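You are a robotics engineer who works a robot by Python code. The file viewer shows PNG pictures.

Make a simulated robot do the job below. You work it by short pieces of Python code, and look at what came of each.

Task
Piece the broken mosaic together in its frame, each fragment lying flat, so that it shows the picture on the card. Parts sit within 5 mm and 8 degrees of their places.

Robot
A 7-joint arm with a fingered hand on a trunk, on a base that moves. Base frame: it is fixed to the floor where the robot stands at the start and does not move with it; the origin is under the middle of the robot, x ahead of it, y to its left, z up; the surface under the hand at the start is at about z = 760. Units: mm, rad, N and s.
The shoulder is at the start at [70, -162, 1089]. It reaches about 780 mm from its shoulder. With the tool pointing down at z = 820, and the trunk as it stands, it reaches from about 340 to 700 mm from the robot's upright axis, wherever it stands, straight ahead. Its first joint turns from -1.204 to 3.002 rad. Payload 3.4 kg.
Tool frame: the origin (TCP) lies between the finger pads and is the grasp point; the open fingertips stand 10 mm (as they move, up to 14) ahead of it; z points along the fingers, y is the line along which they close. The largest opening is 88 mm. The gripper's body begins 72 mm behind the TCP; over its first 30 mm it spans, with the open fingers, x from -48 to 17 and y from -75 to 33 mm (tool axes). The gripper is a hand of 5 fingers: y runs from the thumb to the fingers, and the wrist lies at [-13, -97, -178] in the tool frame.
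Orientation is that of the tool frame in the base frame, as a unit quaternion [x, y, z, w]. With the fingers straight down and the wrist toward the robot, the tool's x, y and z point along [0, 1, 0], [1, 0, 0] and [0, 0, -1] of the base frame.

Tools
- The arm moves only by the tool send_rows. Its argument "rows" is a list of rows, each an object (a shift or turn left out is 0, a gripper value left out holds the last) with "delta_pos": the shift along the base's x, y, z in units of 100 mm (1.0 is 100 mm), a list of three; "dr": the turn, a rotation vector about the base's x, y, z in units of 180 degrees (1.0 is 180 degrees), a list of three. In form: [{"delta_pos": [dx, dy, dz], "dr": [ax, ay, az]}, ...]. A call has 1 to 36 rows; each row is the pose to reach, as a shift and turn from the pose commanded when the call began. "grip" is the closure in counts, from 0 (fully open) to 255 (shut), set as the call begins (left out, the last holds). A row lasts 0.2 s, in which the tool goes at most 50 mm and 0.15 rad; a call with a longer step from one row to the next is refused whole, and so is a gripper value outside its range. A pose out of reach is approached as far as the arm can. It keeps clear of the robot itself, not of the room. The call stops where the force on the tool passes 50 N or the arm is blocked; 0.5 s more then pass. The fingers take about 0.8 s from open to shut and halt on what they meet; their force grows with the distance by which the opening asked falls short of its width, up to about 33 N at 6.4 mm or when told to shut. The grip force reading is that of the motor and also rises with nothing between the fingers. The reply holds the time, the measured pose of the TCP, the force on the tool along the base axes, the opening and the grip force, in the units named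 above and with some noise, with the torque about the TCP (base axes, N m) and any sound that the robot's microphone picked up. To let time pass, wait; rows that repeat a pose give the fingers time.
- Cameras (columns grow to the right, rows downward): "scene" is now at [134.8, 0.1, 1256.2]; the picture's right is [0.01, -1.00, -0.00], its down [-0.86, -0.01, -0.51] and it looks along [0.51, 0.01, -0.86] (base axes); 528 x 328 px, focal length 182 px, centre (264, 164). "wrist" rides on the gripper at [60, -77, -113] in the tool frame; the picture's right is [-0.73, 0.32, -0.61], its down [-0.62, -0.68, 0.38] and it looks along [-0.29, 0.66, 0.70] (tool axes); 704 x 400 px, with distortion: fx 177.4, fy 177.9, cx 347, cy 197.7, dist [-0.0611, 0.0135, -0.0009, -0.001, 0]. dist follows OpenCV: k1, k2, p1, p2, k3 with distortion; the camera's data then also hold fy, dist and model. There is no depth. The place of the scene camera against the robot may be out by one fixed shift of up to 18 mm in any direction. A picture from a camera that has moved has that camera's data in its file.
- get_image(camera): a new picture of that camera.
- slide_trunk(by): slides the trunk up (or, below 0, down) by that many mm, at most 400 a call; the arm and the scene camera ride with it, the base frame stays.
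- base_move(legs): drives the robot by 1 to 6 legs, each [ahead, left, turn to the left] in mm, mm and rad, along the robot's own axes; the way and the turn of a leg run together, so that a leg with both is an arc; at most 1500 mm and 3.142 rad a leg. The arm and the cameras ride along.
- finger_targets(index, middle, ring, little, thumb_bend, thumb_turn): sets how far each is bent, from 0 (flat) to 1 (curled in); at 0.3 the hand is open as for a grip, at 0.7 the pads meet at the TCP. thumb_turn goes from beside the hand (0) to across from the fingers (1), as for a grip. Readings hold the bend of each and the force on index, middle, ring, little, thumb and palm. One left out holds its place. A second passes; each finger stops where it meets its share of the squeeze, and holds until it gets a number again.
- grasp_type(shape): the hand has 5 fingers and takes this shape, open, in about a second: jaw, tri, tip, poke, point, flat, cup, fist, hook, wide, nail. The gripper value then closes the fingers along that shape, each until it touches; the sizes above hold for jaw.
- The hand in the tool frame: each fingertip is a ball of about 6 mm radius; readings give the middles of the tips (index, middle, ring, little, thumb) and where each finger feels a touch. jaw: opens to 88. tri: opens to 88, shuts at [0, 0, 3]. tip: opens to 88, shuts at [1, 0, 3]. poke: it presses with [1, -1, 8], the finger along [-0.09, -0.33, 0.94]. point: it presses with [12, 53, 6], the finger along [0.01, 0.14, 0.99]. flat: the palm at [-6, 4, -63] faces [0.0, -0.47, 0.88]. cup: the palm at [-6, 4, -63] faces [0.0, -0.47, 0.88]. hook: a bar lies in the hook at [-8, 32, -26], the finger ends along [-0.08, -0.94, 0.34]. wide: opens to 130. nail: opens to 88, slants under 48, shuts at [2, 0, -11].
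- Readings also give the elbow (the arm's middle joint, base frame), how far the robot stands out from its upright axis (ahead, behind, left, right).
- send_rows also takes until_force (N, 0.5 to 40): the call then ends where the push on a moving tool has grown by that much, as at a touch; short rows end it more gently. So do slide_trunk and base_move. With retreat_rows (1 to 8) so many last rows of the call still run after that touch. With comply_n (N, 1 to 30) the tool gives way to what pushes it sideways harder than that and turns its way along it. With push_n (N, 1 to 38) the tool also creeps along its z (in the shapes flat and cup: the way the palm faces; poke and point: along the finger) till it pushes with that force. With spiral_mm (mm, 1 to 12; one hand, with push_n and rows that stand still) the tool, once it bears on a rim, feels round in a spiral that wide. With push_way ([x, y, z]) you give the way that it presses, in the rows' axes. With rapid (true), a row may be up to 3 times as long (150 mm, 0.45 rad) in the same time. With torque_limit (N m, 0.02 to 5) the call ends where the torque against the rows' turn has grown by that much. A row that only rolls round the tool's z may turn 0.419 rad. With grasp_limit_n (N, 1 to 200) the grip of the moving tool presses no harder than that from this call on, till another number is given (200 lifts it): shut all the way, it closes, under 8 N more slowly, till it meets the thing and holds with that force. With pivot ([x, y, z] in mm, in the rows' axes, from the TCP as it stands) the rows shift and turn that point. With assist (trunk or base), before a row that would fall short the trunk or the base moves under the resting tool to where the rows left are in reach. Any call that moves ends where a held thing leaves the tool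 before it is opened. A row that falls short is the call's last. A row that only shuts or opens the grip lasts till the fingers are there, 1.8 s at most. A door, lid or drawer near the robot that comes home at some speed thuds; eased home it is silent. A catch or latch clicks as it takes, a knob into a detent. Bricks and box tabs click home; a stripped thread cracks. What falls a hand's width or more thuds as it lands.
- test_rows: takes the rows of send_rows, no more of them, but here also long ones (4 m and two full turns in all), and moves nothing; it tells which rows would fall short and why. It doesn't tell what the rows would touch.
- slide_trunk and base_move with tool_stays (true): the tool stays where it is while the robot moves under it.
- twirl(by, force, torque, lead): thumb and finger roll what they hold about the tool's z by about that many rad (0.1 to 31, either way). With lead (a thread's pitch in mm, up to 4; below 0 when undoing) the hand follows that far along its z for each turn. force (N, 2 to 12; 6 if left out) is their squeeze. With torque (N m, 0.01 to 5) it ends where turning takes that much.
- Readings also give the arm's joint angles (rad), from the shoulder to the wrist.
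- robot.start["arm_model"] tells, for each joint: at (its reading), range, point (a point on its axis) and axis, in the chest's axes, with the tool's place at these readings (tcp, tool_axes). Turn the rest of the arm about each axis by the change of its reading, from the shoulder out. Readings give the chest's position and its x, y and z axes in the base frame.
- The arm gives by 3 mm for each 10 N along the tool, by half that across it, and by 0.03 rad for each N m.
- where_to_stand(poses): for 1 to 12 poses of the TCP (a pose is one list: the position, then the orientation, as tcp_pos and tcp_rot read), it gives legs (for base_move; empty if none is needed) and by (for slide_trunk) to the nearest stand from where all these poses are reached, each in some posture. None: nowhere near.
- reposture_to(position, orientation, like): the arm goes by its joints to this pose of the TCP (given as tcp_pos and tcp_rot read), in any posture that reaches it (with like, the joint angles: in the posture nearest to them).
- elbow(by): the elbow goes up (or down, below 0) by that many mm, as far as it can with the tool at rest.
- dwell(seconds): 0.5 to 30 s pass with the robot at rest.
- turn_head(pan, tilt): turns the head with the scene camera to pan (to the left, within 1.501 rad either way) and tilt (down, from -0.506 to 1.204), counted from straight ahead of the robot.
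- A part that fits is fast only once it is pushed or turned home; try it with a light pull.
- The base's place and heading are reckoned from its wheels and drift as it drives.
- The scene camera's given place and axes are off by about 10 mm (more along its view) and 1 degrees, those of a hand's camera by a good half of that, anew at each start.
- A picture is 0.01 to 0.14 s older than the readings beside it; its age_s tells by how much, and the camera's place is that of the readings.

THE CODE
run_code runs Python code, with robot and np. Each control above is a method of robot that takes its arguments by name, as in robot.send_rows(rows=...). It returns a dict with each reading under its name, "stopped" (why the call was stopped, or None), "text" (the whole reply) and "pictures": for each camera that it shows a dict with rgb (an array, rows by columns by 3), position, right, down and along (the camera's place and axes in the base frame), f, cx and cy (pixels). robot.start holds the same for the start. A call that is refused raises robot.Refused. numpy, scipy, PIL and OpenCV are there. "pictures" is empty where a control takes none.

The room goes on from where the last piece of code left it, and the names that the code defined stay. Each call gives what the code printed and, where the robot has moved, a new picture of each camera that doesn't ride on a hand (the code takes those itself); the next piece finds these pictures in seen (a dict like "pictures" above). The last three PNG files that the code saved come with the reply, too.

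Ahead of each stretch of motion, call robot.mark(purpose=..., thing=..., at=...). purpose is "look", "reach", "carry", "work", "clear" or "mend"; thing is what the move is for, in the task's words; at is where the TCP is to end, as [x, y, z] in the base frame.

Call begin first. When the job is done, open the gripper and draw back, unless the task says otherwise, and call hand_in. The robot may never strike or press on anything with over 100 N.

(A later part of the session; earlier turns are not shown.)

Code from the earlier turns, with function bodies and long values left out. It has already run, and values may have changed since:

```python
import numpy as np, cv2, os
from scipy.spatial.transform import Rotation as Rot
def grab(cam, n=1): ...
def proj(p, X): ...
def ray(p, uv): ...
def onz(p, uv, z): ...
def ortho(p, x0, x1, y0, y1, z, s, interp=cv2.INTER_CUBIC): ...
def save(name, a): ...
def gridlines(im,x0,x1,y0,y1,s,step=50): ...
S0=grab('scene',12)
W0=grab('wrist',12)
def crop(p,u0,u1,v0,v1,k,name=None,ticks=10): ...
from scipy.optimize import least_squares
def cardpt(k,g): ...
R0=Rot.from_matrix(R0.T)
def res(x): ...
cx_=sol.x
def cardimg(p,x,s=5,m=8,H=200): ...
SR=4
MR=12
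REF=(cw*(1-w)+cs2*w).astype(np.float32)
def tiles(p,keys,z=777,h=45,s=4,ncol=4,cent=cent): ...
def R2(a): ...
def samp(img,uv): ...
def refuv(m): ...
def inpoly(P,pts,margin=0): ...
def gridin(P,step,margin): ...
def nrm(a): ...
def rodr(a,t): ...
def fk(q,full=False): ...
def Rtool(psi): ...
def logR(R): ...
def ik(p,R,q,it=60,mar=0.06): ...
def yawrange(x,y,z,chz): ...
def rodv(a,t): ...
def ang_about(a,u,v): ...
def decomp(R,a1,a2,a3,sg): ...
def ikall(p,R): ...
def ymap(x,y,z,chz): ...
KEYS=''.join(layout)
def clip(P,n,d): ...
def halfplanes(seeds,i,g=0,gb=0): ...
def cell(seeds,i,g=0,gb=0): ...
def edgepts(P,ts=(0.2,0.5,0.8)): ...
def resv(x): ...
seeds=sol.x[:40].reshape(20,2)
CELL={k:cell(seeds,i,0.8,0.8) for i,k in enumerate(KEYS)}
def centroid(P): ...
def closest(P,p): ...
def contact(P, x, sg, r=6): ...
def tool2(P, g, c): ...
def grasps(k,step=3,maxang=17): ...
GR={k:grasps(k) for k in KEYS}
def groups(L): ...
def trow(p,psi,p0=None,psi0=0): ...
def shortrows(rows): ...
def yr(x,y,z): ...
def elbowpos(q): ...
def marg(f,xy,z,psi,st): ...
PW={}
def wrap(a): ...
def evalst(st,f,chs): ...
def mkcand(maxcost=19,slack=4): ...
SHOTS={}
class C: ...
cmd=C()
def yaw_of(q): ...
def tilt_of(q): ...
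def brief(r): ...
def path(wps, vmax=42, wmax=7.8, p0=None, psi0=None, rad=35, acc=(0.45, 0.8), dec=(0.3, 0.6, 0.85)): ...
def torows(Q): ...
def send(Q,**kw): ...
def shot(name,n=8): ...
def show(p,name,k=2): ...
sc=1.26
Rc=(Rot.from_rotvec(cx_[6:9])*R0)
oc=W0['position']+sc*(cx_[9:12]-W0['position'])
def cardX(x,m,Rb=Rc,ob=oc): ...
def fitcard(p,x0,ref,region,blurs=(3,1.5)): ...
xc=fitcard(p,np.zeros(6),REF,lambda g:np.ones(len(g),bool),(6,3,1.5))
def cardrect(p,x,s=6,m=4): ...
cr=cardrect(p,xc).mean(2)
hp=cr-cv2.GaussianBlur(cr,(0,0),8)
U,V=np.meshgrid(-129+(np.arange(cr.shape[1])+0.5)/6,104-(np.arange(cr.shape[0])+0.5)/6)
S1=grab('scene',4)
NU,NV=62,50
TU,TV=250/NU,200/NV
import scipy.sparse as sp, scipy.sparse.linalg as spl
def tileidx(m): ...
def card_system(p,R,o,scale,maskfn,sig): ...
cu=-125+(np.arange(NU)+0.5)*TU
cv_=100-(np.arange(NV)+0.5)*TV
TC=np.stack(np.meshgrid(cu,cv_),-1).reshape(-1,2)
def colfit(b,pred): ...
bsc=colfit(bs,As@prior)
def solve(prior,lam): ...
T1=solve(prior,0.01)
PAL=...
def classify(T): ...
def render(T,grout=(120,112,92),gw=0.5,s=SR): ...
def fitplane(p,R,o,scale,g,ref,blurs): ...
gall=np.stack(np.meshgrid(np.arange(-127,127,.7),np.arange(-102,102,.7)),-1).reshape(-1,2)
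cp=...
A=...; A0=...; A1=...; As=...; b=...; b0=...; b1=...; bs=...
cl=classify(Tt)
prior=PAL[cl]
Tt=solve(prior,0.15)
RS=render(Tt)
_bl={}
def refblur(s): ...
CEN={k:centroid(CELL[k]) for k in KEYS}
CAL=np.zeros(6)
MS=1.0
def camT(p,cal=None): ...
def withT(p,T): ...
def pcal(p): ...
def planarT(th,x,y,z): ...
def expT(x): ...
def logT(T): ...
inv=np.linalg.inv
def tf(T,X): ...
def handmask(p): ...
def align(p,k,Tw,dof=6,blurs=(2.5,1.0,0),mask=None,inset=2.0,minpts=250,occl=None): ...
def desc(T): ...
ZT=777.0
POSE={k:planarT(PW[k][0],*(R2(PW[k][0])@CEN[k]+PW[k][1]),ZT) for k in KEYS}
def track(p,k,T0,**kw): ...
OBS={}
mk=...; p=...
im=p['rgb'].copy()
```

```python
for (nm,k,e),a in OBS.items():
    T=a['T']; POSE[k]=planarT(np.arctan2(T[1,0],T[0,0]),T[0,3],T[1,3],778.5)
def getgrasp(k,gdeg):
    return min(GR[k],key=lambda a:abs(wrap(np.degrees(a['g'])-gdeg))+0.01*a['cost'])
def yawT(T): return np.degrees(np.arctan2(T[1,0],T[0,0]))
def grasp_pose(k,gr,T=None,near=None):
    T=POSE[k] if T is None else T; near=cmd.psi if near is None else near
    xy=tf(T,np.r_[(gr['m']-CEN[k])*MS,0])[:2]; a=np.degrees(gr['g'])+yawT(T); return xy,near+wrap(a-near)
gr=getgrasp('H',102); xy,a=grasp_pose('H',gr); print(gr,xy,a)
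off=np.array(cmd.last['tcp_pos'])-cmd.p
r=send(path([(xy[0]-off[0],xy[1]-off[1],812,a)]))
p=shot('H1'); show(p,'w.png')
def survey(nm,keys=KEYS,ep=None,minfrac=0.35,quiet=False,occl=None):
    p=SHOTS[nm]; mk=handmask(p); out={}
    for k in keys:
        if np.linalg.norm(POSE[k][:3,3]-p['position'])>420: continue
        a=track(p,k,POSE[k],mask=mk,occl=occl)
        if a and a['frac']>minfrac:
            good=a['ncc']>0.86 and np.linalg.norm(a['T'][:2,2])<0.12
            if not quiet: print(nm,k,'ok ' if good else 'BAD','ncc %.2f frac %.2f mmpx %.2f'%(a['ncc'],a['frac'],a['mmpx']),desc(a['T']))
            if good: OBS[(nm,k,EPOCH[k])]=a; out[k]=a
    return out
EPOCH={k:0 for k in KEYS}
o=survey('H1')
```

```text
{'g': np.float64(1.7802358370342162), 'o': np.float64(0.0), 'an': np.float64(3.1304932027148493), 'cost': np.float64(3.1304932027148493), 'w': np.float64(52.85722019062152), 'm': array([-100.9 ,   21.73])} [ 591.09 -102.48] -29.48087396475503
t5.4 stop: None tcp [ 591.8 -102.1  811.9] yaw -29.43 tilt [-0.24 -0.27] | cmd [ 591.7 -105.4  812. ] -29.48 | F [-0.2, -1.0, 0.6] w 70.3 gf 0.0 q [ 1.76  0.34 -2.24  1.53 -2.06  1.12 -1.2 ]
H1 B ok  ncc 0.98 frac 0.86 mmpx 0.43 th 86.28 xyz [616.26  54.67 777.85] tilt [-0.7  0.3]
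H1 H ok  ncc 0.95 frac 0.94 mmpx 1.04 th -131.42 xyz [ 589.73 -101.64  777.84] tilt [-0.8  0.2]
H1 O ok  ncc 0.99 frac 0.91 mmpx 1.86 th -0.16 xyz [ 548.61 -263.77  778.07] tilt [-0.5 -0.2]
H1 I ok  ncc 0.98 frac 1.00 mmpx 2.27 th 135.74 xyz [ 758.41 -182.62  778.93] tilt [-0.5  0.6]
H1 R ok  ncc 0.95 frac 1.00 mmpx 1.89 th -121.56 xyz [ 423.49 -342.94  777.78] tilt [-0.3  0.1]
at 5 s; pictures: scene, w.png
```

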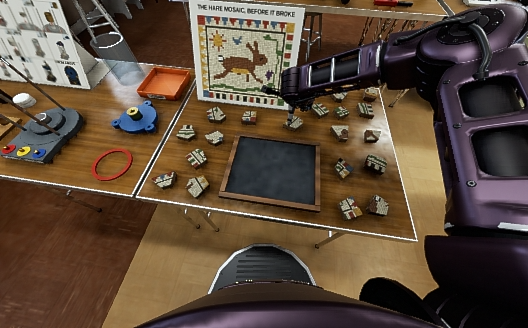

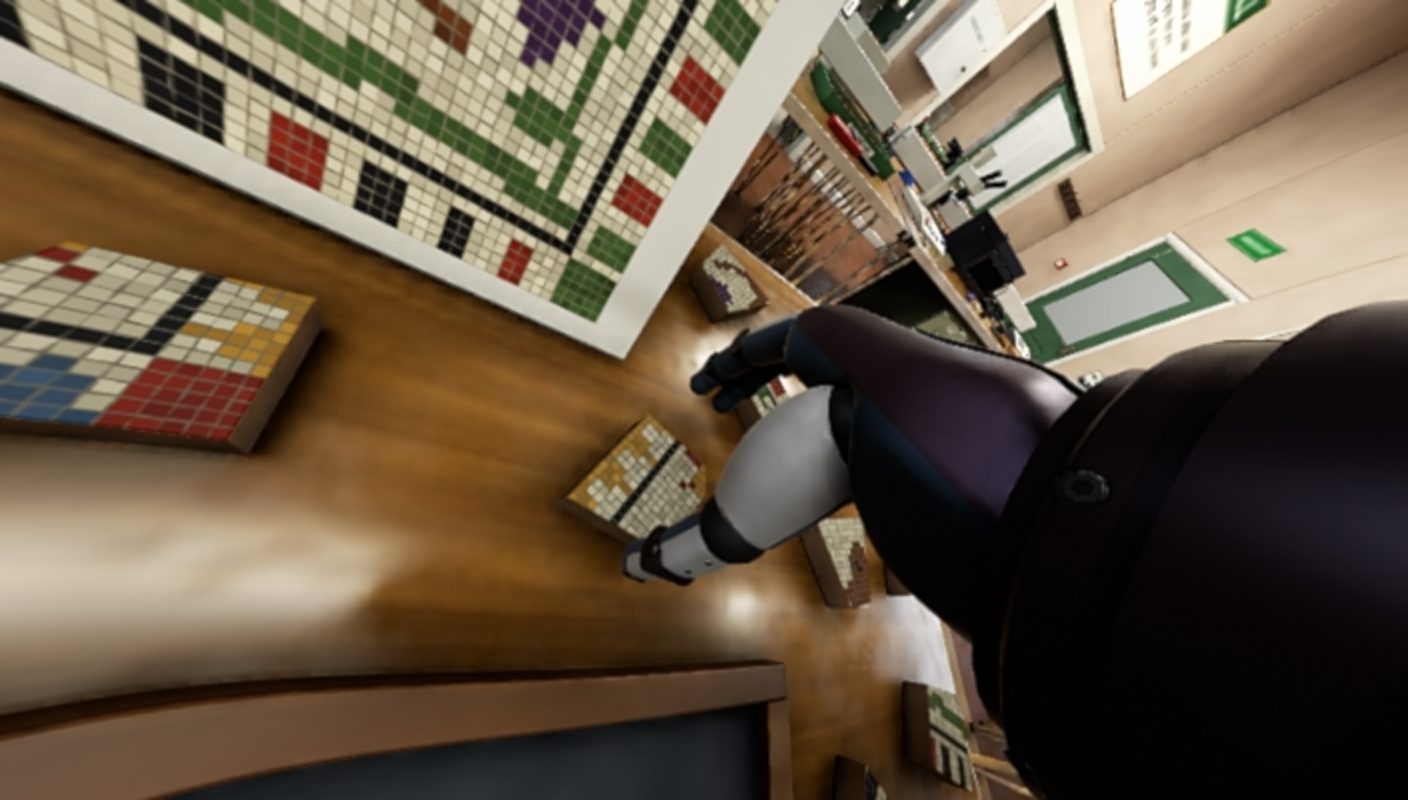

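```python
def rect(p,T,k,dz=0,h=42,s=8,c=None):
    n=int(2*h*s); c=CEN[k] if c is None else c
    U,V=np.meshgrid(c[0]-h+(np.arange(n)+0.5)/s,c[1]+h-(np.arange(n)+0.5)/s)
    X=tf(T,np.stack([(U-CEN[k][0])*MS,(V-CEN[k][1])*MS,np.full(U.shape,dz)],-1)); uv=proj(pcal(p),X).astype(np.float32)
    im=cv2.remap(p['rgb'],uv[...,0],uv[...,1],cv2.INTER_CUBIC)
    return np.ascontiguousarray(np.clip(im,0,255).astype(np.uint8)),(lambda m:np.stack([(m[...,0]-c[0]+h)*s-0.5,(c[1]+h-m[...,1])*s-0.5],-1))
def poly(im,uv,col=(0,255,255),closed=True): cv2.polylines(im,[(np.asarray(uv)*16).round().astype(np.int32)],closed,col,1,cv2.LINE_AA,4)
iB=KEYS.index('B'); iH=KEYS.index('H')
ims=[]
for k,i in (('B',iB),('H',iH)):
  row=[]
  for dz in (0,-18):
    im,f=rect(SHOTS['H1'],o[k]['T'],k,dz,h=36,s=10); poly(im,f(cell(seeds,i,0,0))); row.append(im)
  ims.append(np.hstack(row))
save('r.png',np.vstack(ims))
p=SHOTS['H1']; rd=p['read']; Rt=Rot.from_quat(rd['tcp_rot']).as_matrix(); q=pcal(p)
g=dict(p); g['rgb']=255*(p['rgb']/255)**0.6
im=crop(g,300,400,160,305,8)
for i in (0,1,4):
    X=Rt@np.array(rd['fingertips'][i])+rd['tcp_pos']; uv=proj(q,X); r_=6*177/((X-q['position'])@q['along']); print(rd['fingertips'][i],uv,r_)
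    cv2.circle(im,(int((uv[0]-300)*8),int((uv[1]-160)*8)),int(r_*8),(0,255,0),1)
save('f.png',im)
```

```text
[7.8, 41.0, 3.0] [352.87 192.18] 6.1481318796787185
[-7.1, 40.8, 2.7] [363.74 201.66] 6.010547309674506
[0.2, -41.4, 2.8] [324.91 278.31] 8.800325321604474
at 5 s; pictures: r.png, f.png
```

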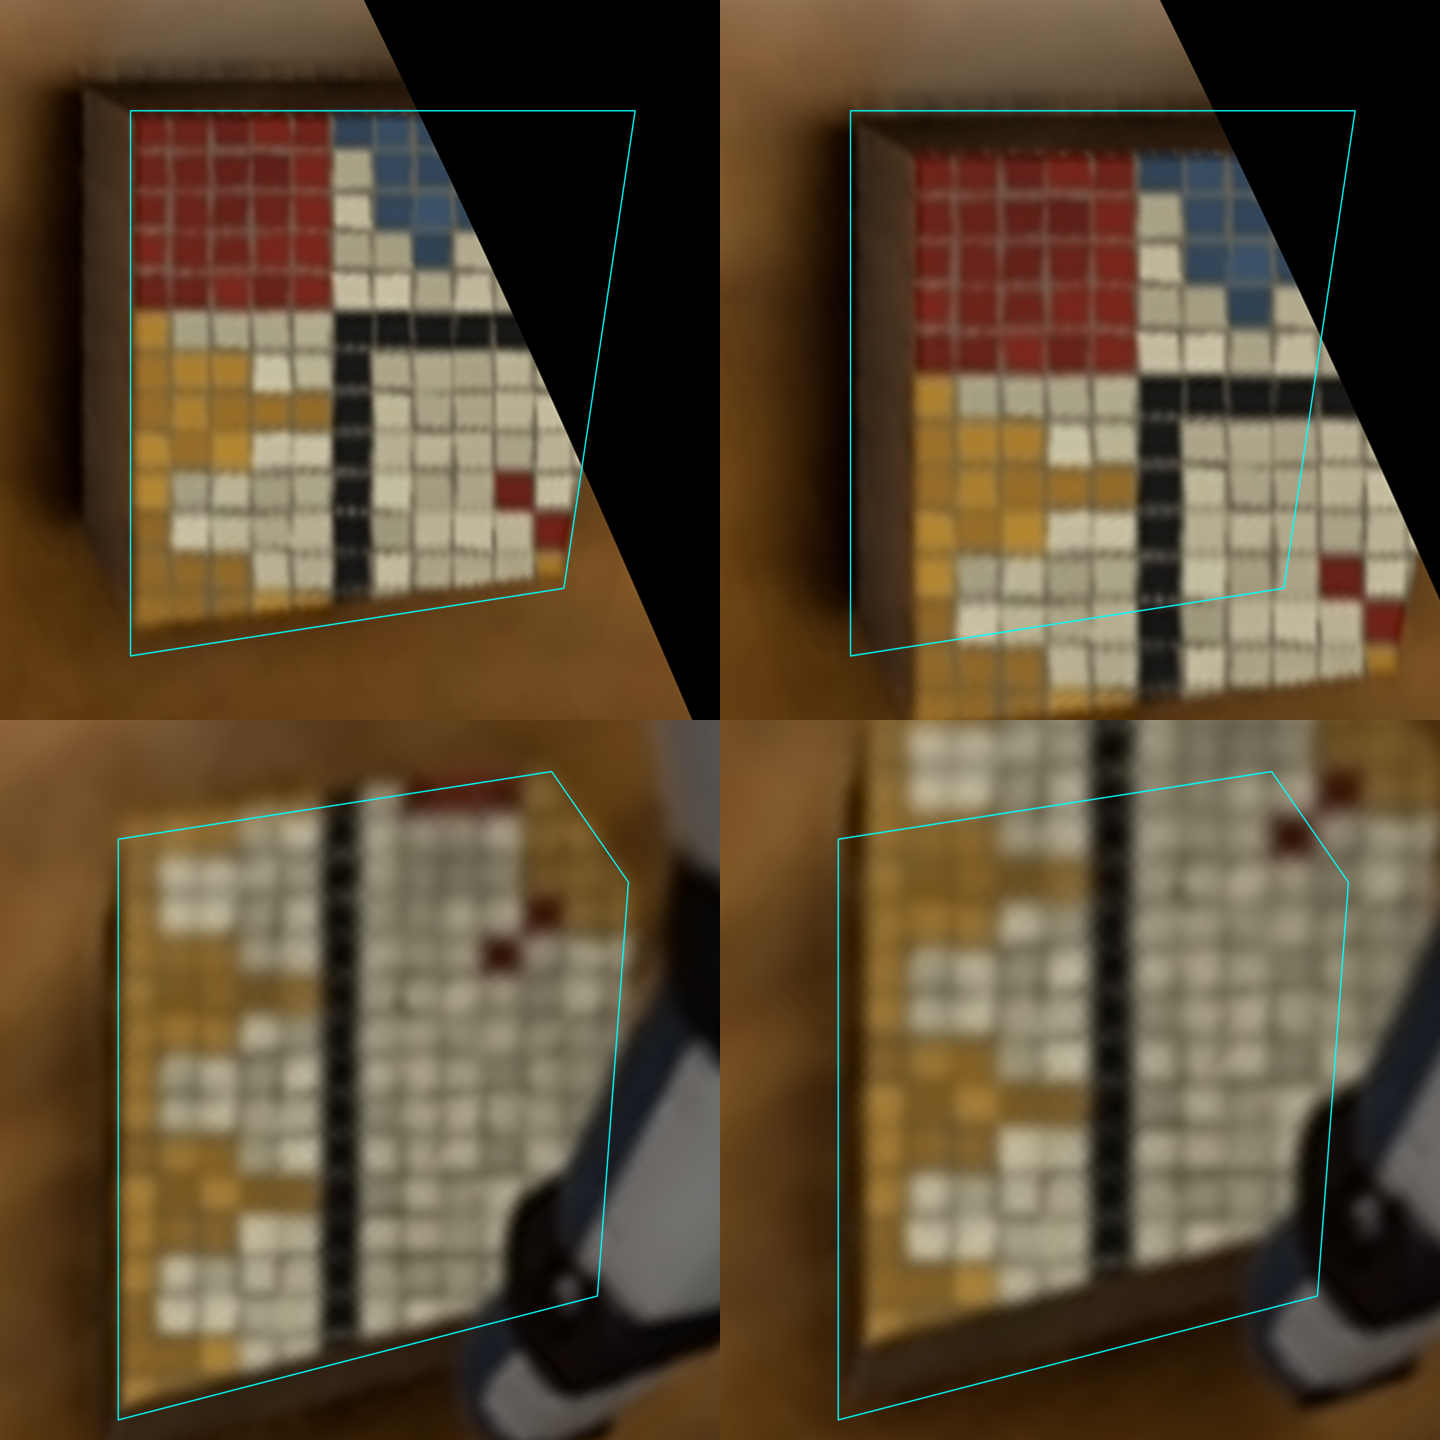

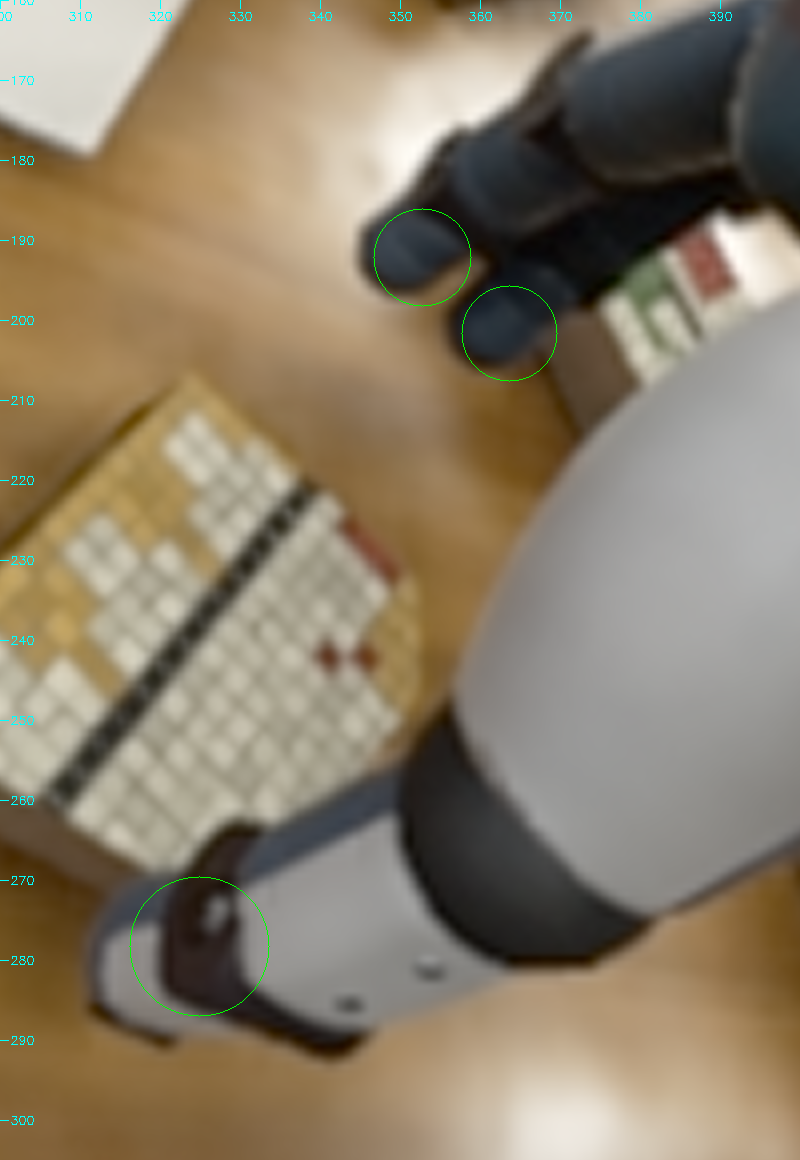

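```python
def gam(p,g=0.55):
    q=dict(p); q['rgb']=(255*(np.clip(p['rgb'],0,255)/255)**g).astype(np.float32); return q
a=crop(gam(SHOTS['H0']),60,160,240,320,7); b=crop(gam(SHOTS['H0']),290,390,280,360,7)
c=crop(gam(SHOTS['H1']),320,420,320,400,7); d=crop(gam(SHOTS['start']),165,265,290,370,7)
save('f.png',np.vstack([np.hstack([a,b]),np.hstack([c,d])]))
```

```text
at 5 s; pictures: f.png
```

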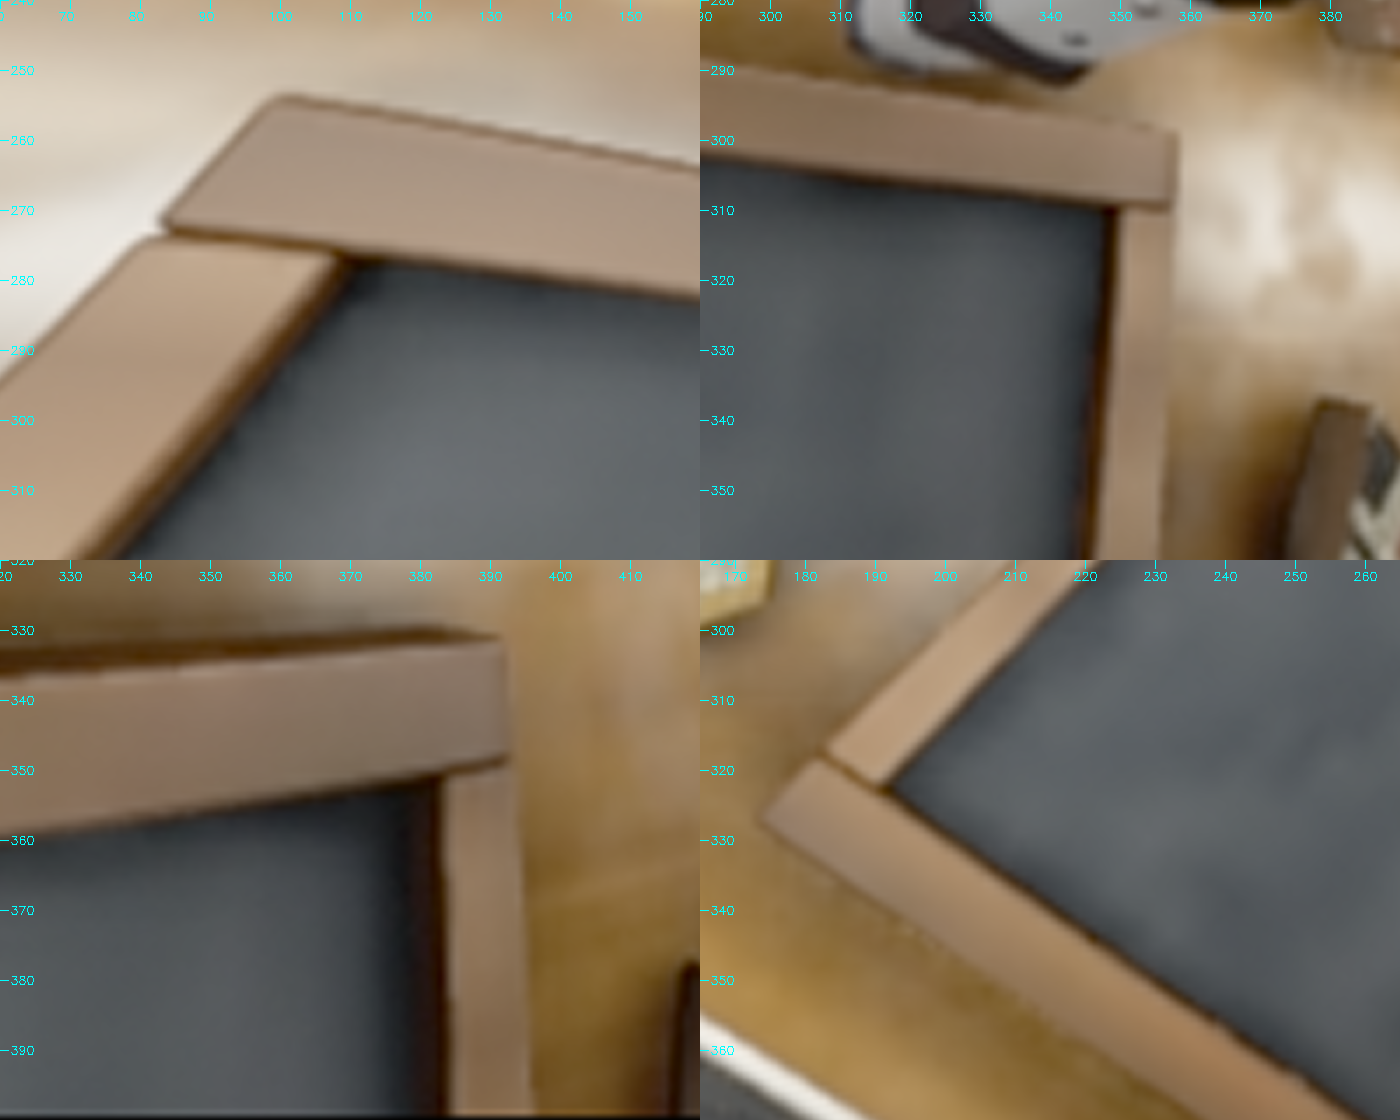

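```python
FR=dict(x=410.,y=-24.,th=np.radians(-98.6),a=127.,b=102.,z=770.,zf=764.)
def frameT(F=None,z=None):
    F=FR if F is None else F; return planarT(F['th'],F['x'],F['y'],F['z'] if z is None else z)
SIDES=[(0,1),(0,-1),(1,1),(1,-1)]
def frame_edges(p,rng=5,occl=None,kind='top'):
    q=pcal(p); mk=cv2.dilate(handmask(p),np.ones((9,9))); T=frameT(z=FR['z'] if kind=='top' else FR['zf']); out=[]
    im=p['rgb']; L=(im[...,0]*0.6+im[...,1]*0.4) if kind=='top' else 100*(im[...,0]-im[...,2])/(im[...,0]+im[...,2]+25)
    L=np.ascontiguousarray(L,np.float32); hs=[FR['a'],FR['b']]
    for si,(ax,sg) in enumerate(SIDES):
        for t in np.arange(-hs[1-ax]+10,hs[1-ax]-9,8.):
            ds=np.arange(-rng-2,rng+2.01,0.125); X=np.zeros((7,len(ds),3)); X[...,ax]=sg*(hs[ax]+ds); X[...,1-ax]=t+np.linspace(-3.5,3.5,7)[:,None]
            Xw=tf(T,X); d=Xw-q['position']
            if ((d@q['along'])/np.linalg.norm(d,axis=-1)).min()<0.38: continue
            uv=proj(q,Xw)
            if uv[...,0].min()<3 or uv[...,0].max()>700 or uv[...,1].min()<3 or uv[...,1].max()>396: continue
            if mk[uv[...,1].round().astype(int),uv[...,0].round().astype(int)].any(): continue
            if occl is not None and occl(Xw[::3,::8].reshape(-1,3)).any(): continue
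            e=uv[-1,len(ds)//2]-uv[0,len(ds)//2]; e/=np.linalg.norm(e); dn=(uv[3,-1]-uv[3,0])/(ds[-1]-ds[0]); pxmm=abs(e[0]*dn[1]-e[1]*dn[0])
            pr=samp(L,uv).mean(0); from scipy.ndimage import gaussian_filter1d as g1
            g=g1(pr,0.6/pxmm/0.125,order=1,mode='nearest')/0.125/pxmm; g[abs(ds)>rng]=0; i=g.argmax()
            if g[i]<4 or abs(ds[i])>rng-0.2: continue
            dd=0.5*(g[i-1]-g[i+1])/(g[i-1]-2*g[i]+g[i+1]); out.append((si,*(uv[3,i]+dd*(uv[3,i+1]-uv[3,i])),pxmm,ds[i]))
    return np.array(out).reshape(-1,5)
EDG={}; STN={}; WHERE={(k,0):'table' for k in KEYS}
for nm in SHOTS:
    EDG[nm]=frame_edges(SHOTS[nm],6); STN[nm]=0
    E=EDG[nm]; print(nm,[(si,int((E[:,0]==si).sum()),round(float(np.median(E[E[:,0]==si,4])),2)) for si in range(4) if (E[:,0]==si).any()])
for a in OBS.values(): a.setdefault('ms',1.0)
EST={}; SHN={}; STO={0:np.zeros(3)}; DZF=4.0
def bundle(names,free=('cal','ms','zt','fr','frd'),verbose=True,sn=(0.1,0.3)):
    global CAL,MS,ZT,DZF
    obs=[(key,a) for key,a in OBS.items() if key[0] in names]
    pcs=sorted({(k,e) for (n,k,e),a in obs}); sts=sorted({STN[n] for n in names}); cur=sts[-1]
    for (n,k,e),a in obs:
        if (k,e) not in EST: T=a['T']; EST[(k,e)]=np.array([np.arctan2(T[1,0],T[0,0])*100,T[0,3],T[1,3]])
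    ix={}; x0=[]
    def add(nm,v): v=np.atleast_1d(v); ix[nm]=np.arange(len(x0),len(x0)+len(v)); x0.extend(v)
    add('cal',CAL); add('ms',MS*100); add('zt',ZT); add('dzf',DZF); add('fr',[FR['th']*100,FR['x'],FR['y']]); add('frd',[FR['a'],FR['b'],FR['z']])
    for n in names: add(('s',n),SHN.get(n,np.zeros(6)))
    for s in sts: add(('st',s),STO.get(s,np.zeros(3)))
    for pc in pcs: add(pc,EST[pc])
    x0=np.array(x0,float); blocks=[]
    def cam(x,n):
        s=x[ix[('st',STN[n])]]; return planarT(s[0]/100,s[1],s[2],0)@camT(SHOTS[n],x[ix['cal']])@expT(x[ix[('s',n)]])
    camix=lambda n:[ix['cal'],ix[('s',n)],ix[('st',STN[n])]]
    for (n,k,e),a in obs:
        C_=inv(a['H'])+np.diag([.3,.3,.1,.05,.05,.05])**2; Lh=np.linalg.cholesky(inv(C_)).T
        def f(x,n=n,k=k,e=e,a=a,Lh=Lh):
            v=x[ix[(k,e)]]; z=x[ix['zt']][0]+(x[ix['dzf']][0] if WHERE[(k,e)]=='frame' else 0)
            Tp=inv(cam(x,n))@planarT(v[0]/100,v[1],v[2],z); Tp[:3,3]*=a['ms']/(x[ix['ms']][0]/100)
            return Lh@logT(inv(a['Tc'])@Tp)
        blocks.append((f,np.concatenate(camix(n)+[ix[(k,e)],ix['zt'],ix['dzf'],ix['ms']]),(n,k)))
    for n in names:
        E=EDG.get(n)
        if E is not None and len(E):
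            rc=ray(withT(SHOTS[n],np.eye(4)),E[:,1:3]); axs=np.array([SIDES[int(s)][0] for s in E[:,0]]); sgs=np.array([SIDES[int(s)][1] for s in E[:,0]])
            def f(x,n=n,E=E,rc=rc,axs=axs,sgs=sgs):
                fr=x[ix['fr']]; fd=x[ix['frd']]; T=inv(planarT(fr[0]/100,fr[1],fr[2],fd[2]))@cam(x,n); d=rc@T[:3,:3].T
                P=T[:3,3]+d*(-T[2,3]/d[:,2:]); return (P[np.arange(len(P)),axs]*sgs-fd[axs])/np.hypot(0.5/E[:,3],0.6)
            blocks.append((f,np.concatenate(camix(n)+[ix['fr'],ix['frd']]),(n,'frame')))
    pm=x0.copy(); ps=np.full(len(x0),1e3)
    pm[ix['cal']]=0; ps[ix['cal']]=[1,1,1,4,4,4]; pm[ix['ms']]=100; ps[ix['ms']]=1; ps[ix['dzf']]=3; pm[ix['zt']]=778; ps[ix['zt']]=ZTSD
    for nm in('cal','ms','zt','fr','frd','dzf'):
        if nm not in free: pm[ix[nm]]=x0[ix[nm]]; ps[ix[nm]]=1e-3
    for n in names: pm[ix[('s',n)]]=0; ps[ix[('s',n)]]=[sn[0]]*3+[sn[1]]*3
    for s in sts: pm[ix[('st',s)]]=0; ps[ix[('st',s)]]=1e-3 if s==cur else 30
    x=x0.copy()
    for it in range(12):
        Hh=np.diag(1/ps**2); gg=(x-pm)/ps**2; rep=[]
        for f,ii,tag in blocks:
            r=f(x); J=np.zeros((len(r),len(ii)))
            for j,i in enumerate(ii):
                if ps[i]>2e-3: x[i]+=1e-3; J[:,j]=(f(x)-r)/1e-3; x[i]-=1e-3
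            w=1/(1+(r/2)**2) if tag[1]=='frame' else np.full(len(r),1/(1+(r@r)/25))
            if it<1: w=np.sqrt(w)
            Hh[np.ix_(ii,ii)]+=J.T@(J*w[:,None]); gg[ii]+=J.T@(r*w); rep.append((tag,np.sqrt((r*r).mean())))
        dx=-np.linalg.solve(Hh,gg); x+=dx
        if abs(dx).max()<0.01: break
    sd=np.sqrt(np.diag(inv(Hh)))
    CAL=x[ix['cal']]; MS=x[ix['ms']][0]/100; ZT=x[ix['zt']][0]; DZF=x[ix['dzf']][0]
    FR['th'],FR['x'],FR['y']=x[ix['fr']]/[100,1,1]; FR['a'],FR['b'],FR['z']=x[ix['frd']]
    for n in names: SHN[n]=x[ix[('s',n)]]
    for s in sts: STO[s]=x[ix[('st',s)]]
    for (k,e) in pcs:
        v=EST[(k,e)]=x[ix[(k,e)]]
        if e==EPOCH[k]: POSE[k]=planarT(v[0]/100,v[1],v[2],ZT+(DZF if WHERE[(k,e)]=='frame' else 0))
    if verbose:
        for nm in free: print(nm,x[ix[nm]].round(2),'+-',sd[ix[nm]].round(2))
        print('rms %.2f'%np.mean([r for t,r in rep]),'worst',[(t,round(float(r),1)) for t,r in sorted(rep,key=lambda a:-a[1])[:5]])
        print('shot noise rms',np.sqrt(np.mean([SHN[n]**2 for n in names],0)).round(2))
    return x,ix,sd
ZTSD=3
_=bundle(list(SHOTS))
for nm in SHOTS: EDG[nm]=frame_edges(SHOTS[nm],3)
_=bundle(list(SHOTS)); print(desc(POSE['H']))
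```

```text
start [(0, 20, 2.5), (1, 24, -0.88), (2, 16, 3.5), (3, 26, -2.12)]
H0 [(1, 5, -0.12), (2, 30, -2.0)]
H1 [(2, 19, -4.25)]
cal [-0.72  0.    0.39 -2.9  -2.74 -0.78] +- [0.39 0.26 0.46 2.38 1.85 2.67]
ms [99.86] +- [0.17]
zt [778.13] +- [2.4]
fr [-172.91  409.87  -19.91] +- [0.65 1.83 1.87]
frd [125.9  101.06 776.62] +- [0.33 0.2  2.46]
rms 0.93 worst [(('start', 'P'), 1.7), (('start', 'F'), 1.6), (('start', 'O'), 1.6), (('start', 'A'), 1.6), (('H0', 'Q'), 1.5)]
shot noise rms [0.06 0.08 0.13 0.18 0.17 0.44]
cal [-0.72 -0.    0.39 -2.88 -2.7  -0.78] +- [0.39 0.26 0.46 2.38 1.84 2.67]
ms [99.86] +- [0.17]
zt [778.13] +- [2.4]
fr [-172.93  409.82  -19.93] +- [0.65 1.83 1.86]
frd [125.91 101.07 776.68] +- [0.32 0.19 2.45]
rms 0.93 worst [(('start', 'P'), 1.7), (('start', 'F'), 1.7), (('start', 'O'), 1.6), (('start', 'A'), 1.6), (('H0', 'Q'), 1.5)]
shot noise rms [0.06 0.08 0.13 0.18 0.17 0.45]
th -131.89 xyz [590.71 -98.01 778.13] tilt [0. 0.]
at 5 s; pictures: none, as the robot has not moved
```

```python
def wallview(p,si,z0=755,z1=785,s=12,t0=-100,t1=100):
    ax,sg=SIDES[si]; hs=[FR['a'],FR['b']]
    ts=np.arange(t0,t1,0.2); zs=z1-(np.arange(int((z1-z0)*s))+0.5)/s
    X=np.zeros((len(zs),len(ts),3)); X[...,ax]=sg*hs[ax]; X[...,1-ax]=ts[None]; X[...,2]=zs[:,None]
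    uv=proj(pcal(p),tf(frameT(z=0),X)).astype(np.float32); im=cv2.remap(gam(p)['rgb'],uv[...,0],uv[...,1],cv2.INTER_CUBIC)
    im=np.ascontiguousarray(np.clip(im,0,255).astype(np.uint8))
    for z in range(z0+5,z1,5): r_=int((z1-z)*s); cv2.line(im,(0,r_),(25,r_),(0,255,255),1); cv2.putText(im,str(z),(28,r_+4),0,0.45,(0,255,255),1)
    return im
save('f.png',np.vstack([wallview(SHOTS['H0'],0),wallview(SHOTS['H1'],0),wallview(SHOTS['start'],0)]))
```

```text
at 5 s; pictures: f.png
```

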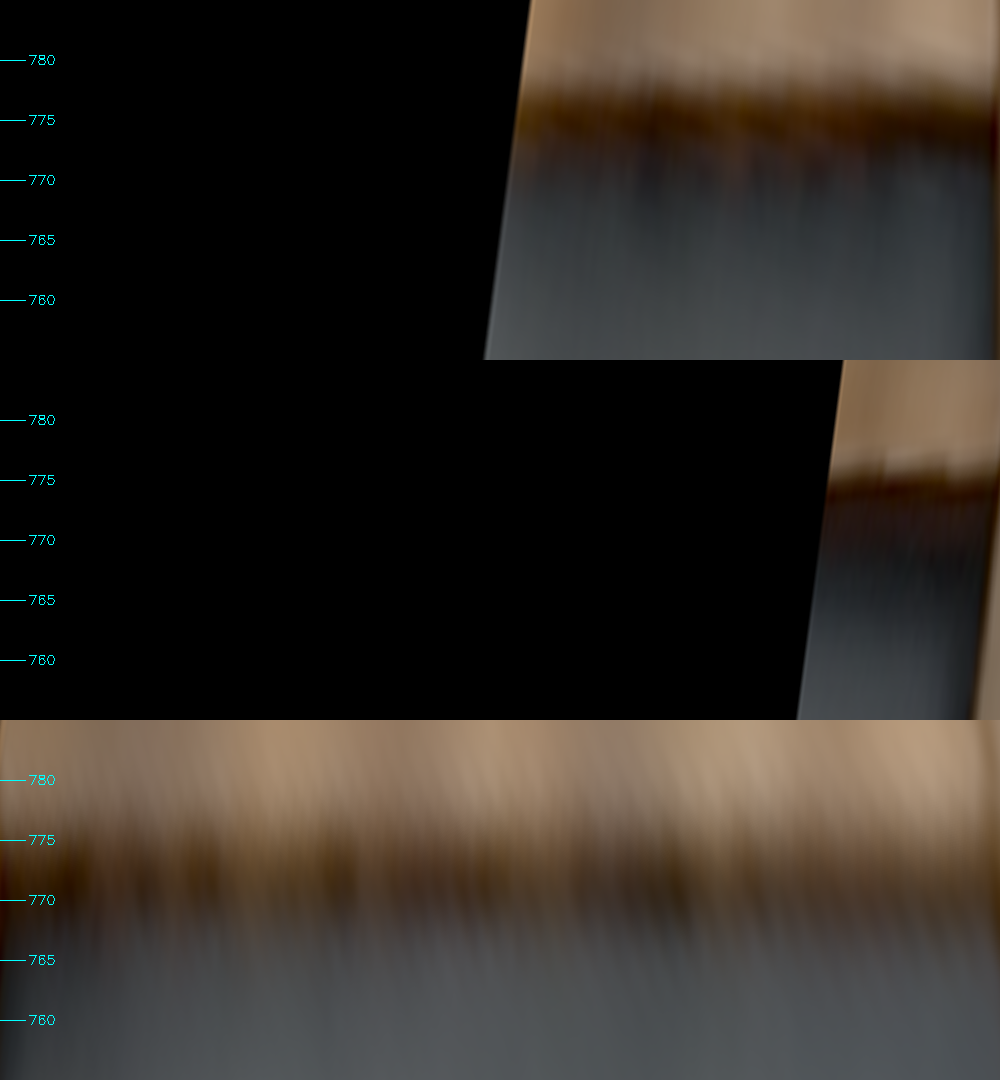

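```python
DZF=10.0; FR['zf']=770.
p=SHOTS['H1']; rd=p['read']; Rt=Rot.from_quat(rd['tcp_rot']).as_matrix(); q=pcal(p)
print([proj(q,Rt@np.array(rd['fingertips'][i])+rd['tcp_pos']).round(1) for i in (0,1,4)])
# the cracks beside H, from the close views
def pieceshot(nm,k):
    a=OBS[(nm,k,EPOCH[k])]; return camT(SHOTS[nm])@a['Tc']
T=pieceshot('H1','H'); print(desc(T))
gr=getgrasp('H',102); xy,a=grasp_pose('H',gr,T)
off=np.array(cmd.last['tcp_pos'])-cmd.p
r=send(path([(xy[0]-off[0],xy[1]-off[1],776.5,a)],vmax=18))
p=shot('H2'); o=survey('H2')
r=send(np.array([np.r_[cmd.p,cmd.psi]]),grip=255,grasp_limit_n=10); print(r['text'])
p=shot('H3'); show(p,'w.png'); EPOCH['H']=1; WHERE[('H',1)]='table'; o=survey('H3')
```

```text
[array([355.8, 193.7]), array([366.6, 203. ]), array([329.6, 280.2])]
th -131.83 xyz [590.91 -98.28 777.33] tilt [-0.6  0.1]
t6.7 stop: None tcp [590.6 -99.2 776.2] yaw -30.00 tilt [-0.14 -0.21] | cmd [ 591.1 -101.7  776.5] -29.83 | F [0.2, -0.1, 0.1] w 70.3 gf 0.0 q [ 1.65  0.33 -2.19  1.48 -2.14  1.14 -1.18]
H2 B ok  ncc 0.98 frac 0.61 mmpx 0.33 th 85.93 xyz [617.16  57.76 778.37] tilt [-0.3  0.6]
H2 J BAD ncc -0.12 frac 0.49 mmpx 4.86 th -171.43 xyz [ 759.88 -305.88  780.8 ] tilt [14.  -5.8]
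H2 H BAD ncc 0.84 frac 0.65 mmpx 0.93 th -131.86 xyz [589.79 -98.05 778.29] tilt [-0.4  0.1]
H2 I ok  ncc 0.97 frac 1.00 mmpx 2.32 th 135.25 xyz [ 758.2  -180.55  778.29] tilt [-0.4  0.3]
t8.0 stop: None tcp [590.8 -99.2 776.4] yaw -30.00 tilt [-0.2  -0.11] | cmd [ 591.1 -101.7  776.5] -29.83 | F [-0.7, -0.1, 0.1] w 50.7 gf 9.8 q [ 1.65  0.33 -2.19  1.48 -2.14  1.14 -1.18]
time_s: 8.0
tcp_pos: [590.8, -99.2, 776.4]
tcp_rot: [0.866, 0.5, -0.002, 0.0]
contact_force: [-0.7, -0.1, 0.1]
mean force: [0.09, 0.13, -0.1]
ft_torque: [-0.04, 0.0, -0.01]
width: 50.7
grasp_force: 9.8
shape: tri
bend: [0.47, 0.48, 0.96, 0.97, 0.47, 0.99]
finger forces: [3.9, 3.3, 0.0, 0.0, 7.6, 0.0]
fingertips: [[7.0, 31.5, 3.2], [-8.2, 29.9, 3.2], [-20.7, -6.3, -48.0], [-30.6, -7.3, -53.2], [-0.1, -31.8, 3.4]]
touch: [[6.6, 27.2, 2.4], [-7.1, 26.1, 3.1], -, -, [1.0, -28.1, 3.1]]
joint angles: [1.649, 0.333, -2.189, 1.475, -2.143, 1.136, -1.183]
elbow: [369.2, -241.3, 1092.8]
joints allow a turn about the tool's z of: [1.047, -1.047]
trunk travel left (down, up): [-575.0, 365.0]
robot x, y, heading: [0.6, 1.4, 0.004]
stands out: [641.0, 261.0, 261.0, 317.0]
chest position: [1.7, -1.1, 1087.2]
chest axes: [[1.0, 0.0, -0.0011], [0.0, 1.0, 0.0011], [0.0011, -0.0011, 1.0]]
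head pan, tilt: [0.012, 1.04]
H3 B ok  ncc 0.98 frac 0.62 mmpx 0.33 th 85.89 xyz [617.18  57.76 778.29] tilt [-0.3  0.7]
H3 H BAD ncc 0.85 frac 0.54 mmpx 0.90 th -131.14 xyz [587.85 -96.9  778.34] tilt [-0.6  0.3]
H3 I ok  ncc 0.97 frac 1.00 mmpx 2.31 th 135.52 xyz [ 757.73 -180.13  778.5 ] tilt [-0.4  0.3]
at 8 s; pictures: scene, w.png
```

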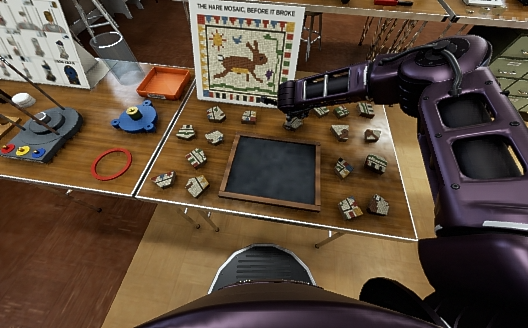

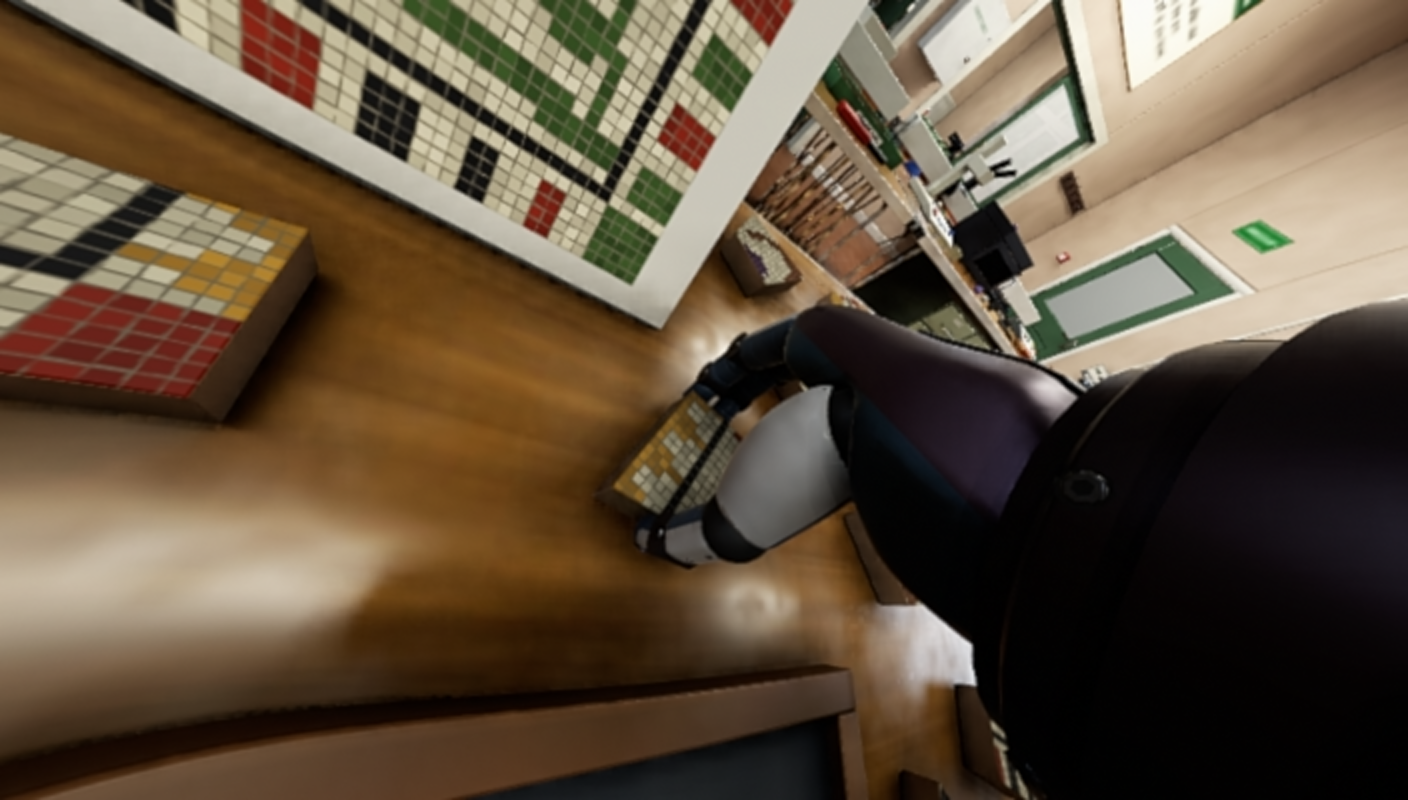

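```python
import inspect
def align(p,k,Tw,dof=6,blurs=(2.5,1.0,0),mask=None,inset=1.6,minpts=250,occl=None,dbg=False):
    q=pcal(p); mask=handmask(p) if mask is None else mask
    g=gridin(CELL[k],0.7,inset); G=np.c_[(g-CEN[k])*MS,np.zeros(len(g))]
    idx=list(range(6)) if dof==6 else [2,3,4]
    for b in blurs:
        Xw=tf(Tw,G); zc=(Xw-q['position'])@q['along']
        if zc.min()<25: return None
        uv=proj(q,Xw)
        ok=(uv[:,0]>2)&(uv[:,0]<701)&(uv[:,1]>2)&(uv[:,1]<397)&(zc/np.linalg.norm(Xw-q['position'],axis=1)>0.36)
        ok[ok]&=mask[uv[ok,1].round().astype(int),uv[ok,0].round().astype(int)]==0
        if occl is not None: ok&=~occl(Xw)
        if ok.sum()<minpts: return None
        c=G[ok].mean(0); Jm=(proj(q,tf(Tw,c+np.array([[1,0,0],[0,1,0.]])))-proj(q,tf(Tw,c[None]))); mmpx=1/np.sqrt(abs(np.linalg.det(Jm)))
        sp_=b/mmpx; im=cv2.GaussianBlur(q['rgb'],(0,0),sp_) if sp_>0.3 else q['rgb']
        if b>1.2: ok&=inpoly(CELL[k],g,inset+b*0.6)
        elif mmpx>1.2: ok&=inpoly(CELL[k],g,inset+0.6*(mmpx-1))
        if ok.sum()<50: return None
        rv=samp(refblur(np.hypot(b,0.75*mmpx)),refuv(g[ok])); Gk=G[ok]; w=np.ones(len(Gk))
        x_,y_=((Gk-c)[:,:2]/20).T; terms=[x_,y_]+([x_*x_,x_*y_,y_*y_] if b<1.1 else [])+([x_**3,y_**3,x_*x_*y_,x_*y_*y_] if (b==0 and mmpx<1.3) else [])
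        nA=8+len(terms); Aa=np.zeros((len(Gk),3,nA)); lum=rv.mean(1)/150
        for ch in range(3): Aa[:,ch,ch]=rv[:,ch]; Aa[:,ch,3+ch]=1
        Aa[:,:,6]=rv.mean(1)[:,None]; Aa[:,:,7]=(lum**2)[:,None]*100
        for j,t_ in enumerate(terms): Aa[:,:,8+j]=rv*t_[:,None]
        Aa=Aa.reshape(-1,nA)
        for it in range(12 if b>0 else 10):
            S=lambda x:samp(im,proj(q,tf(Tw@expT(x),Gk))).ravel()
            v=S(np.zeros(6)); st=np.array([1.5,1.5,1.5,.35,.35,.35])*max(1,b/1.5)
            J=np.stack([(S(np.eye(6)[i]*st[i])-S(-np.eye(6)[i]*st[i]))/(2*st[i]) for i in idx],1)
            W=np.repeat(w,3)[:,None]; AW=Aa*W; Pi=np.linalg.solve(AW.T@AW+1e-3*np.eye(nA),AW.T)
            r=v-Aa@(Pi@(v*W[:,0])); Jp=J*W-AW@(Pi@(J*W))
            e=np.linalg.norm(r.reshape(-1,3),axis=1); s=max(2.5,np.median(e)); 
            H=Jp.T@Jp; dx=-np.linalg.solve(H+1e-4*np.diag(np.diag(H)),Jp.T@(r*W[:,0]))
            dx*=min(1,max(1,b)/max(1e-9,np.abs(dx/np.array([4,4,4,1,1,1.])[idx]).max()))
            x=np.zeros(6); x[idx]=dx; Tw=Tw@expT(x); w=1/np.sqrt(1+(e/(2*s))**2)
            if np.abs(dx).max()<0.01 and it>1: break
    J=np.stack([(S(np.eye(6)[i]*st[i])-S(-np.eye(6)[i]*st[i]))/(2*st[i]) for i in range(6)],1); Jp=J*W-AW@(Pi@(J*W))
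    # quality: correlation after removing smooth shading
    Bs=np.stack([np.ones(len(x_)),x_,y_,x_*x_,x_*y_,y_*y_],1); hp=lambda a:a-Bs@np.linalg.lstsq(Bs,a,rcond=None)[0]
    ncc=float((nrm(hp(np.log(v.reshape(-1,3)+15)))*nrm(hp(np.log(rv+15)))).sum())
    neff=min(1,(0.7/mmpx)**2)/8
    return dict(T=Tw,Tc=inv(camT(p))@Tw,H=Jp.T@Jp/(s*s)*neff,ncc=ncc,n=int(ok.sum()),frac=ok.sum()/len(g),mmpx=mmpx,k=k,ms=MS)
def toolT(rd):
    T=np.eye(4); T[:3,:3]=Rot.from_quat(rd['tcp_rot']).as_matrix(); T[:3,3]=rd['tcp_pos']; return T
EPOCH['H']=0; survey('H2','H'); EPOCH['H']=1; o=survey('H3','H')
for nm in('H2','H3'): STN[nm]=0; EDG[nm]=frame_edges(SHOTS[nm],4)
held=o['H']['Tc']; print('in tool',desc(inv(toolT(cmd.last))@o['H']['T']))
def targetT(k,d=(0,0,0)): return frameT(z=ZT+DZF)@planarT(np.radians(d[2]),*(CEN[k]*MS+d[:2]),0)
def tcp_for(Tgoal,Tnow,p0,psi0):
    da=wrap(yawT(Tgoal)-yawT(Tnow)); v=np.array(p0)-Tnow[:3,3]; v[:2]=R2(np.radians(da))@v[:2]; return np.r_[Tgoal[:3,3]+v,psi0+da]
g=tcp_for(targetT('H',(2,0,0)),o['H']['T'],cmd.last['tcp_pos'],cmd.psi); off=np.array(cmd.last['tcp_pos'])-cmd.p; print(g,off)
Q=path([(*cmd.p[:2],830,cmd.psi),(g[0]-off[0],g[1]-off[1],835,g[3]),(g[0]-off[0],g[1]-off[1],g[2]+22,g[3])]); print(len(Q),shortrows(torows(Q)))
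robot.mark(purpose='carry',thing='mosaic fragment H (left border)',at=[float(v) for v in g[:3]])
r=send(Q); p=shot('H4'); show(p,'w.png'); STN['H4']=0
a=track(p,'H',camT(p)@held); print(a['ncc'],desc(a['T']),'slip',logT(inv(held)@a['Tc']).round(2))
o=survey('H4',[k for k in KEYS if k!='H'])
```

```text
H2 H ok  ncc 0.97 frac 0.64 mmpx 0.92 th -131.86 xyz [589.7  -97.94 778.39] tilt [-0.6 -0.2]
H3 H ok  ncc 0.97 frac 0.54 mmpx 0.90 th -131.11 xyz [587.71 -96.72 778.53] tilt [-0.5 -0.2]
in tool th -168.88 xyz [ 0.6  -3.92 -2.13] tilt [-0.6 -0.4]
[450.44  73.68 786.     2.2 ] [-0.29  2.54 -0.1 ]
9 ([], 'every row is in reach')
t10.9 stop: None tcp [449.9  73.1 808.4] yaw 2.19 tilt [ 0.08 -0.08] | cmd [450.7  71.1 808. ] 2.2 | F [0.2, 0.0, -1.0] w 48.7 gf 9.7 q [ 1.73  0.09 -2.11  1.94 -2.27  1.26 -1.08]
0.9701526918210187 th -98.92 xyz [447.64  73.96 810.62] tilt [-0.2 -2.5] slip [-1.11  3.3   0.05  0.21  0.16 -0.83]
H4 B ok  ncc 0.95 frac 0.59 mmpx 2.27 th 85.99 xyz [616.54  58.29 779.37] tilt [0.  0.6]
H4 A ok  ncc 0.97 frac 0.95 mmpx 2.01 th 16.08 xyz [628.54 183.75 778.9 ] tilt [-0.3 -0.2]
H4 D ok  ncc 0.99 frac 0.99 mmpx 1.25 th 120.38 xyz [521.72 173.68 779.6 ] tilt [-0.4 -0.4]
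H4 G ok  ncc 0.96 frac 0.38 mmpx 0.31 th 126.60 xyz [347.36 199.5  778.63] tilt [-0.6 -0.4]
H4 E ok  ncc 0.99 frac 1.00 mmpx 0.69 th 132.18 xyz [440.15 218.62 779.06] tilt [-0.3  0.1]
H4 Q ok  ncc 0.93 frac 0.38 mmpx 1.75 th 40.38 xyz [ 402.18 -236.26  777.99] tilt [-1.5  0.6]
H4 C ok  ncc 0.98 frac 0.99 mmpx 1.20 th 90.65 xyz [543.36 270.45 779.01] tilt [-0.5  0.2]
at 11 s; pictures: scene, w.png
```

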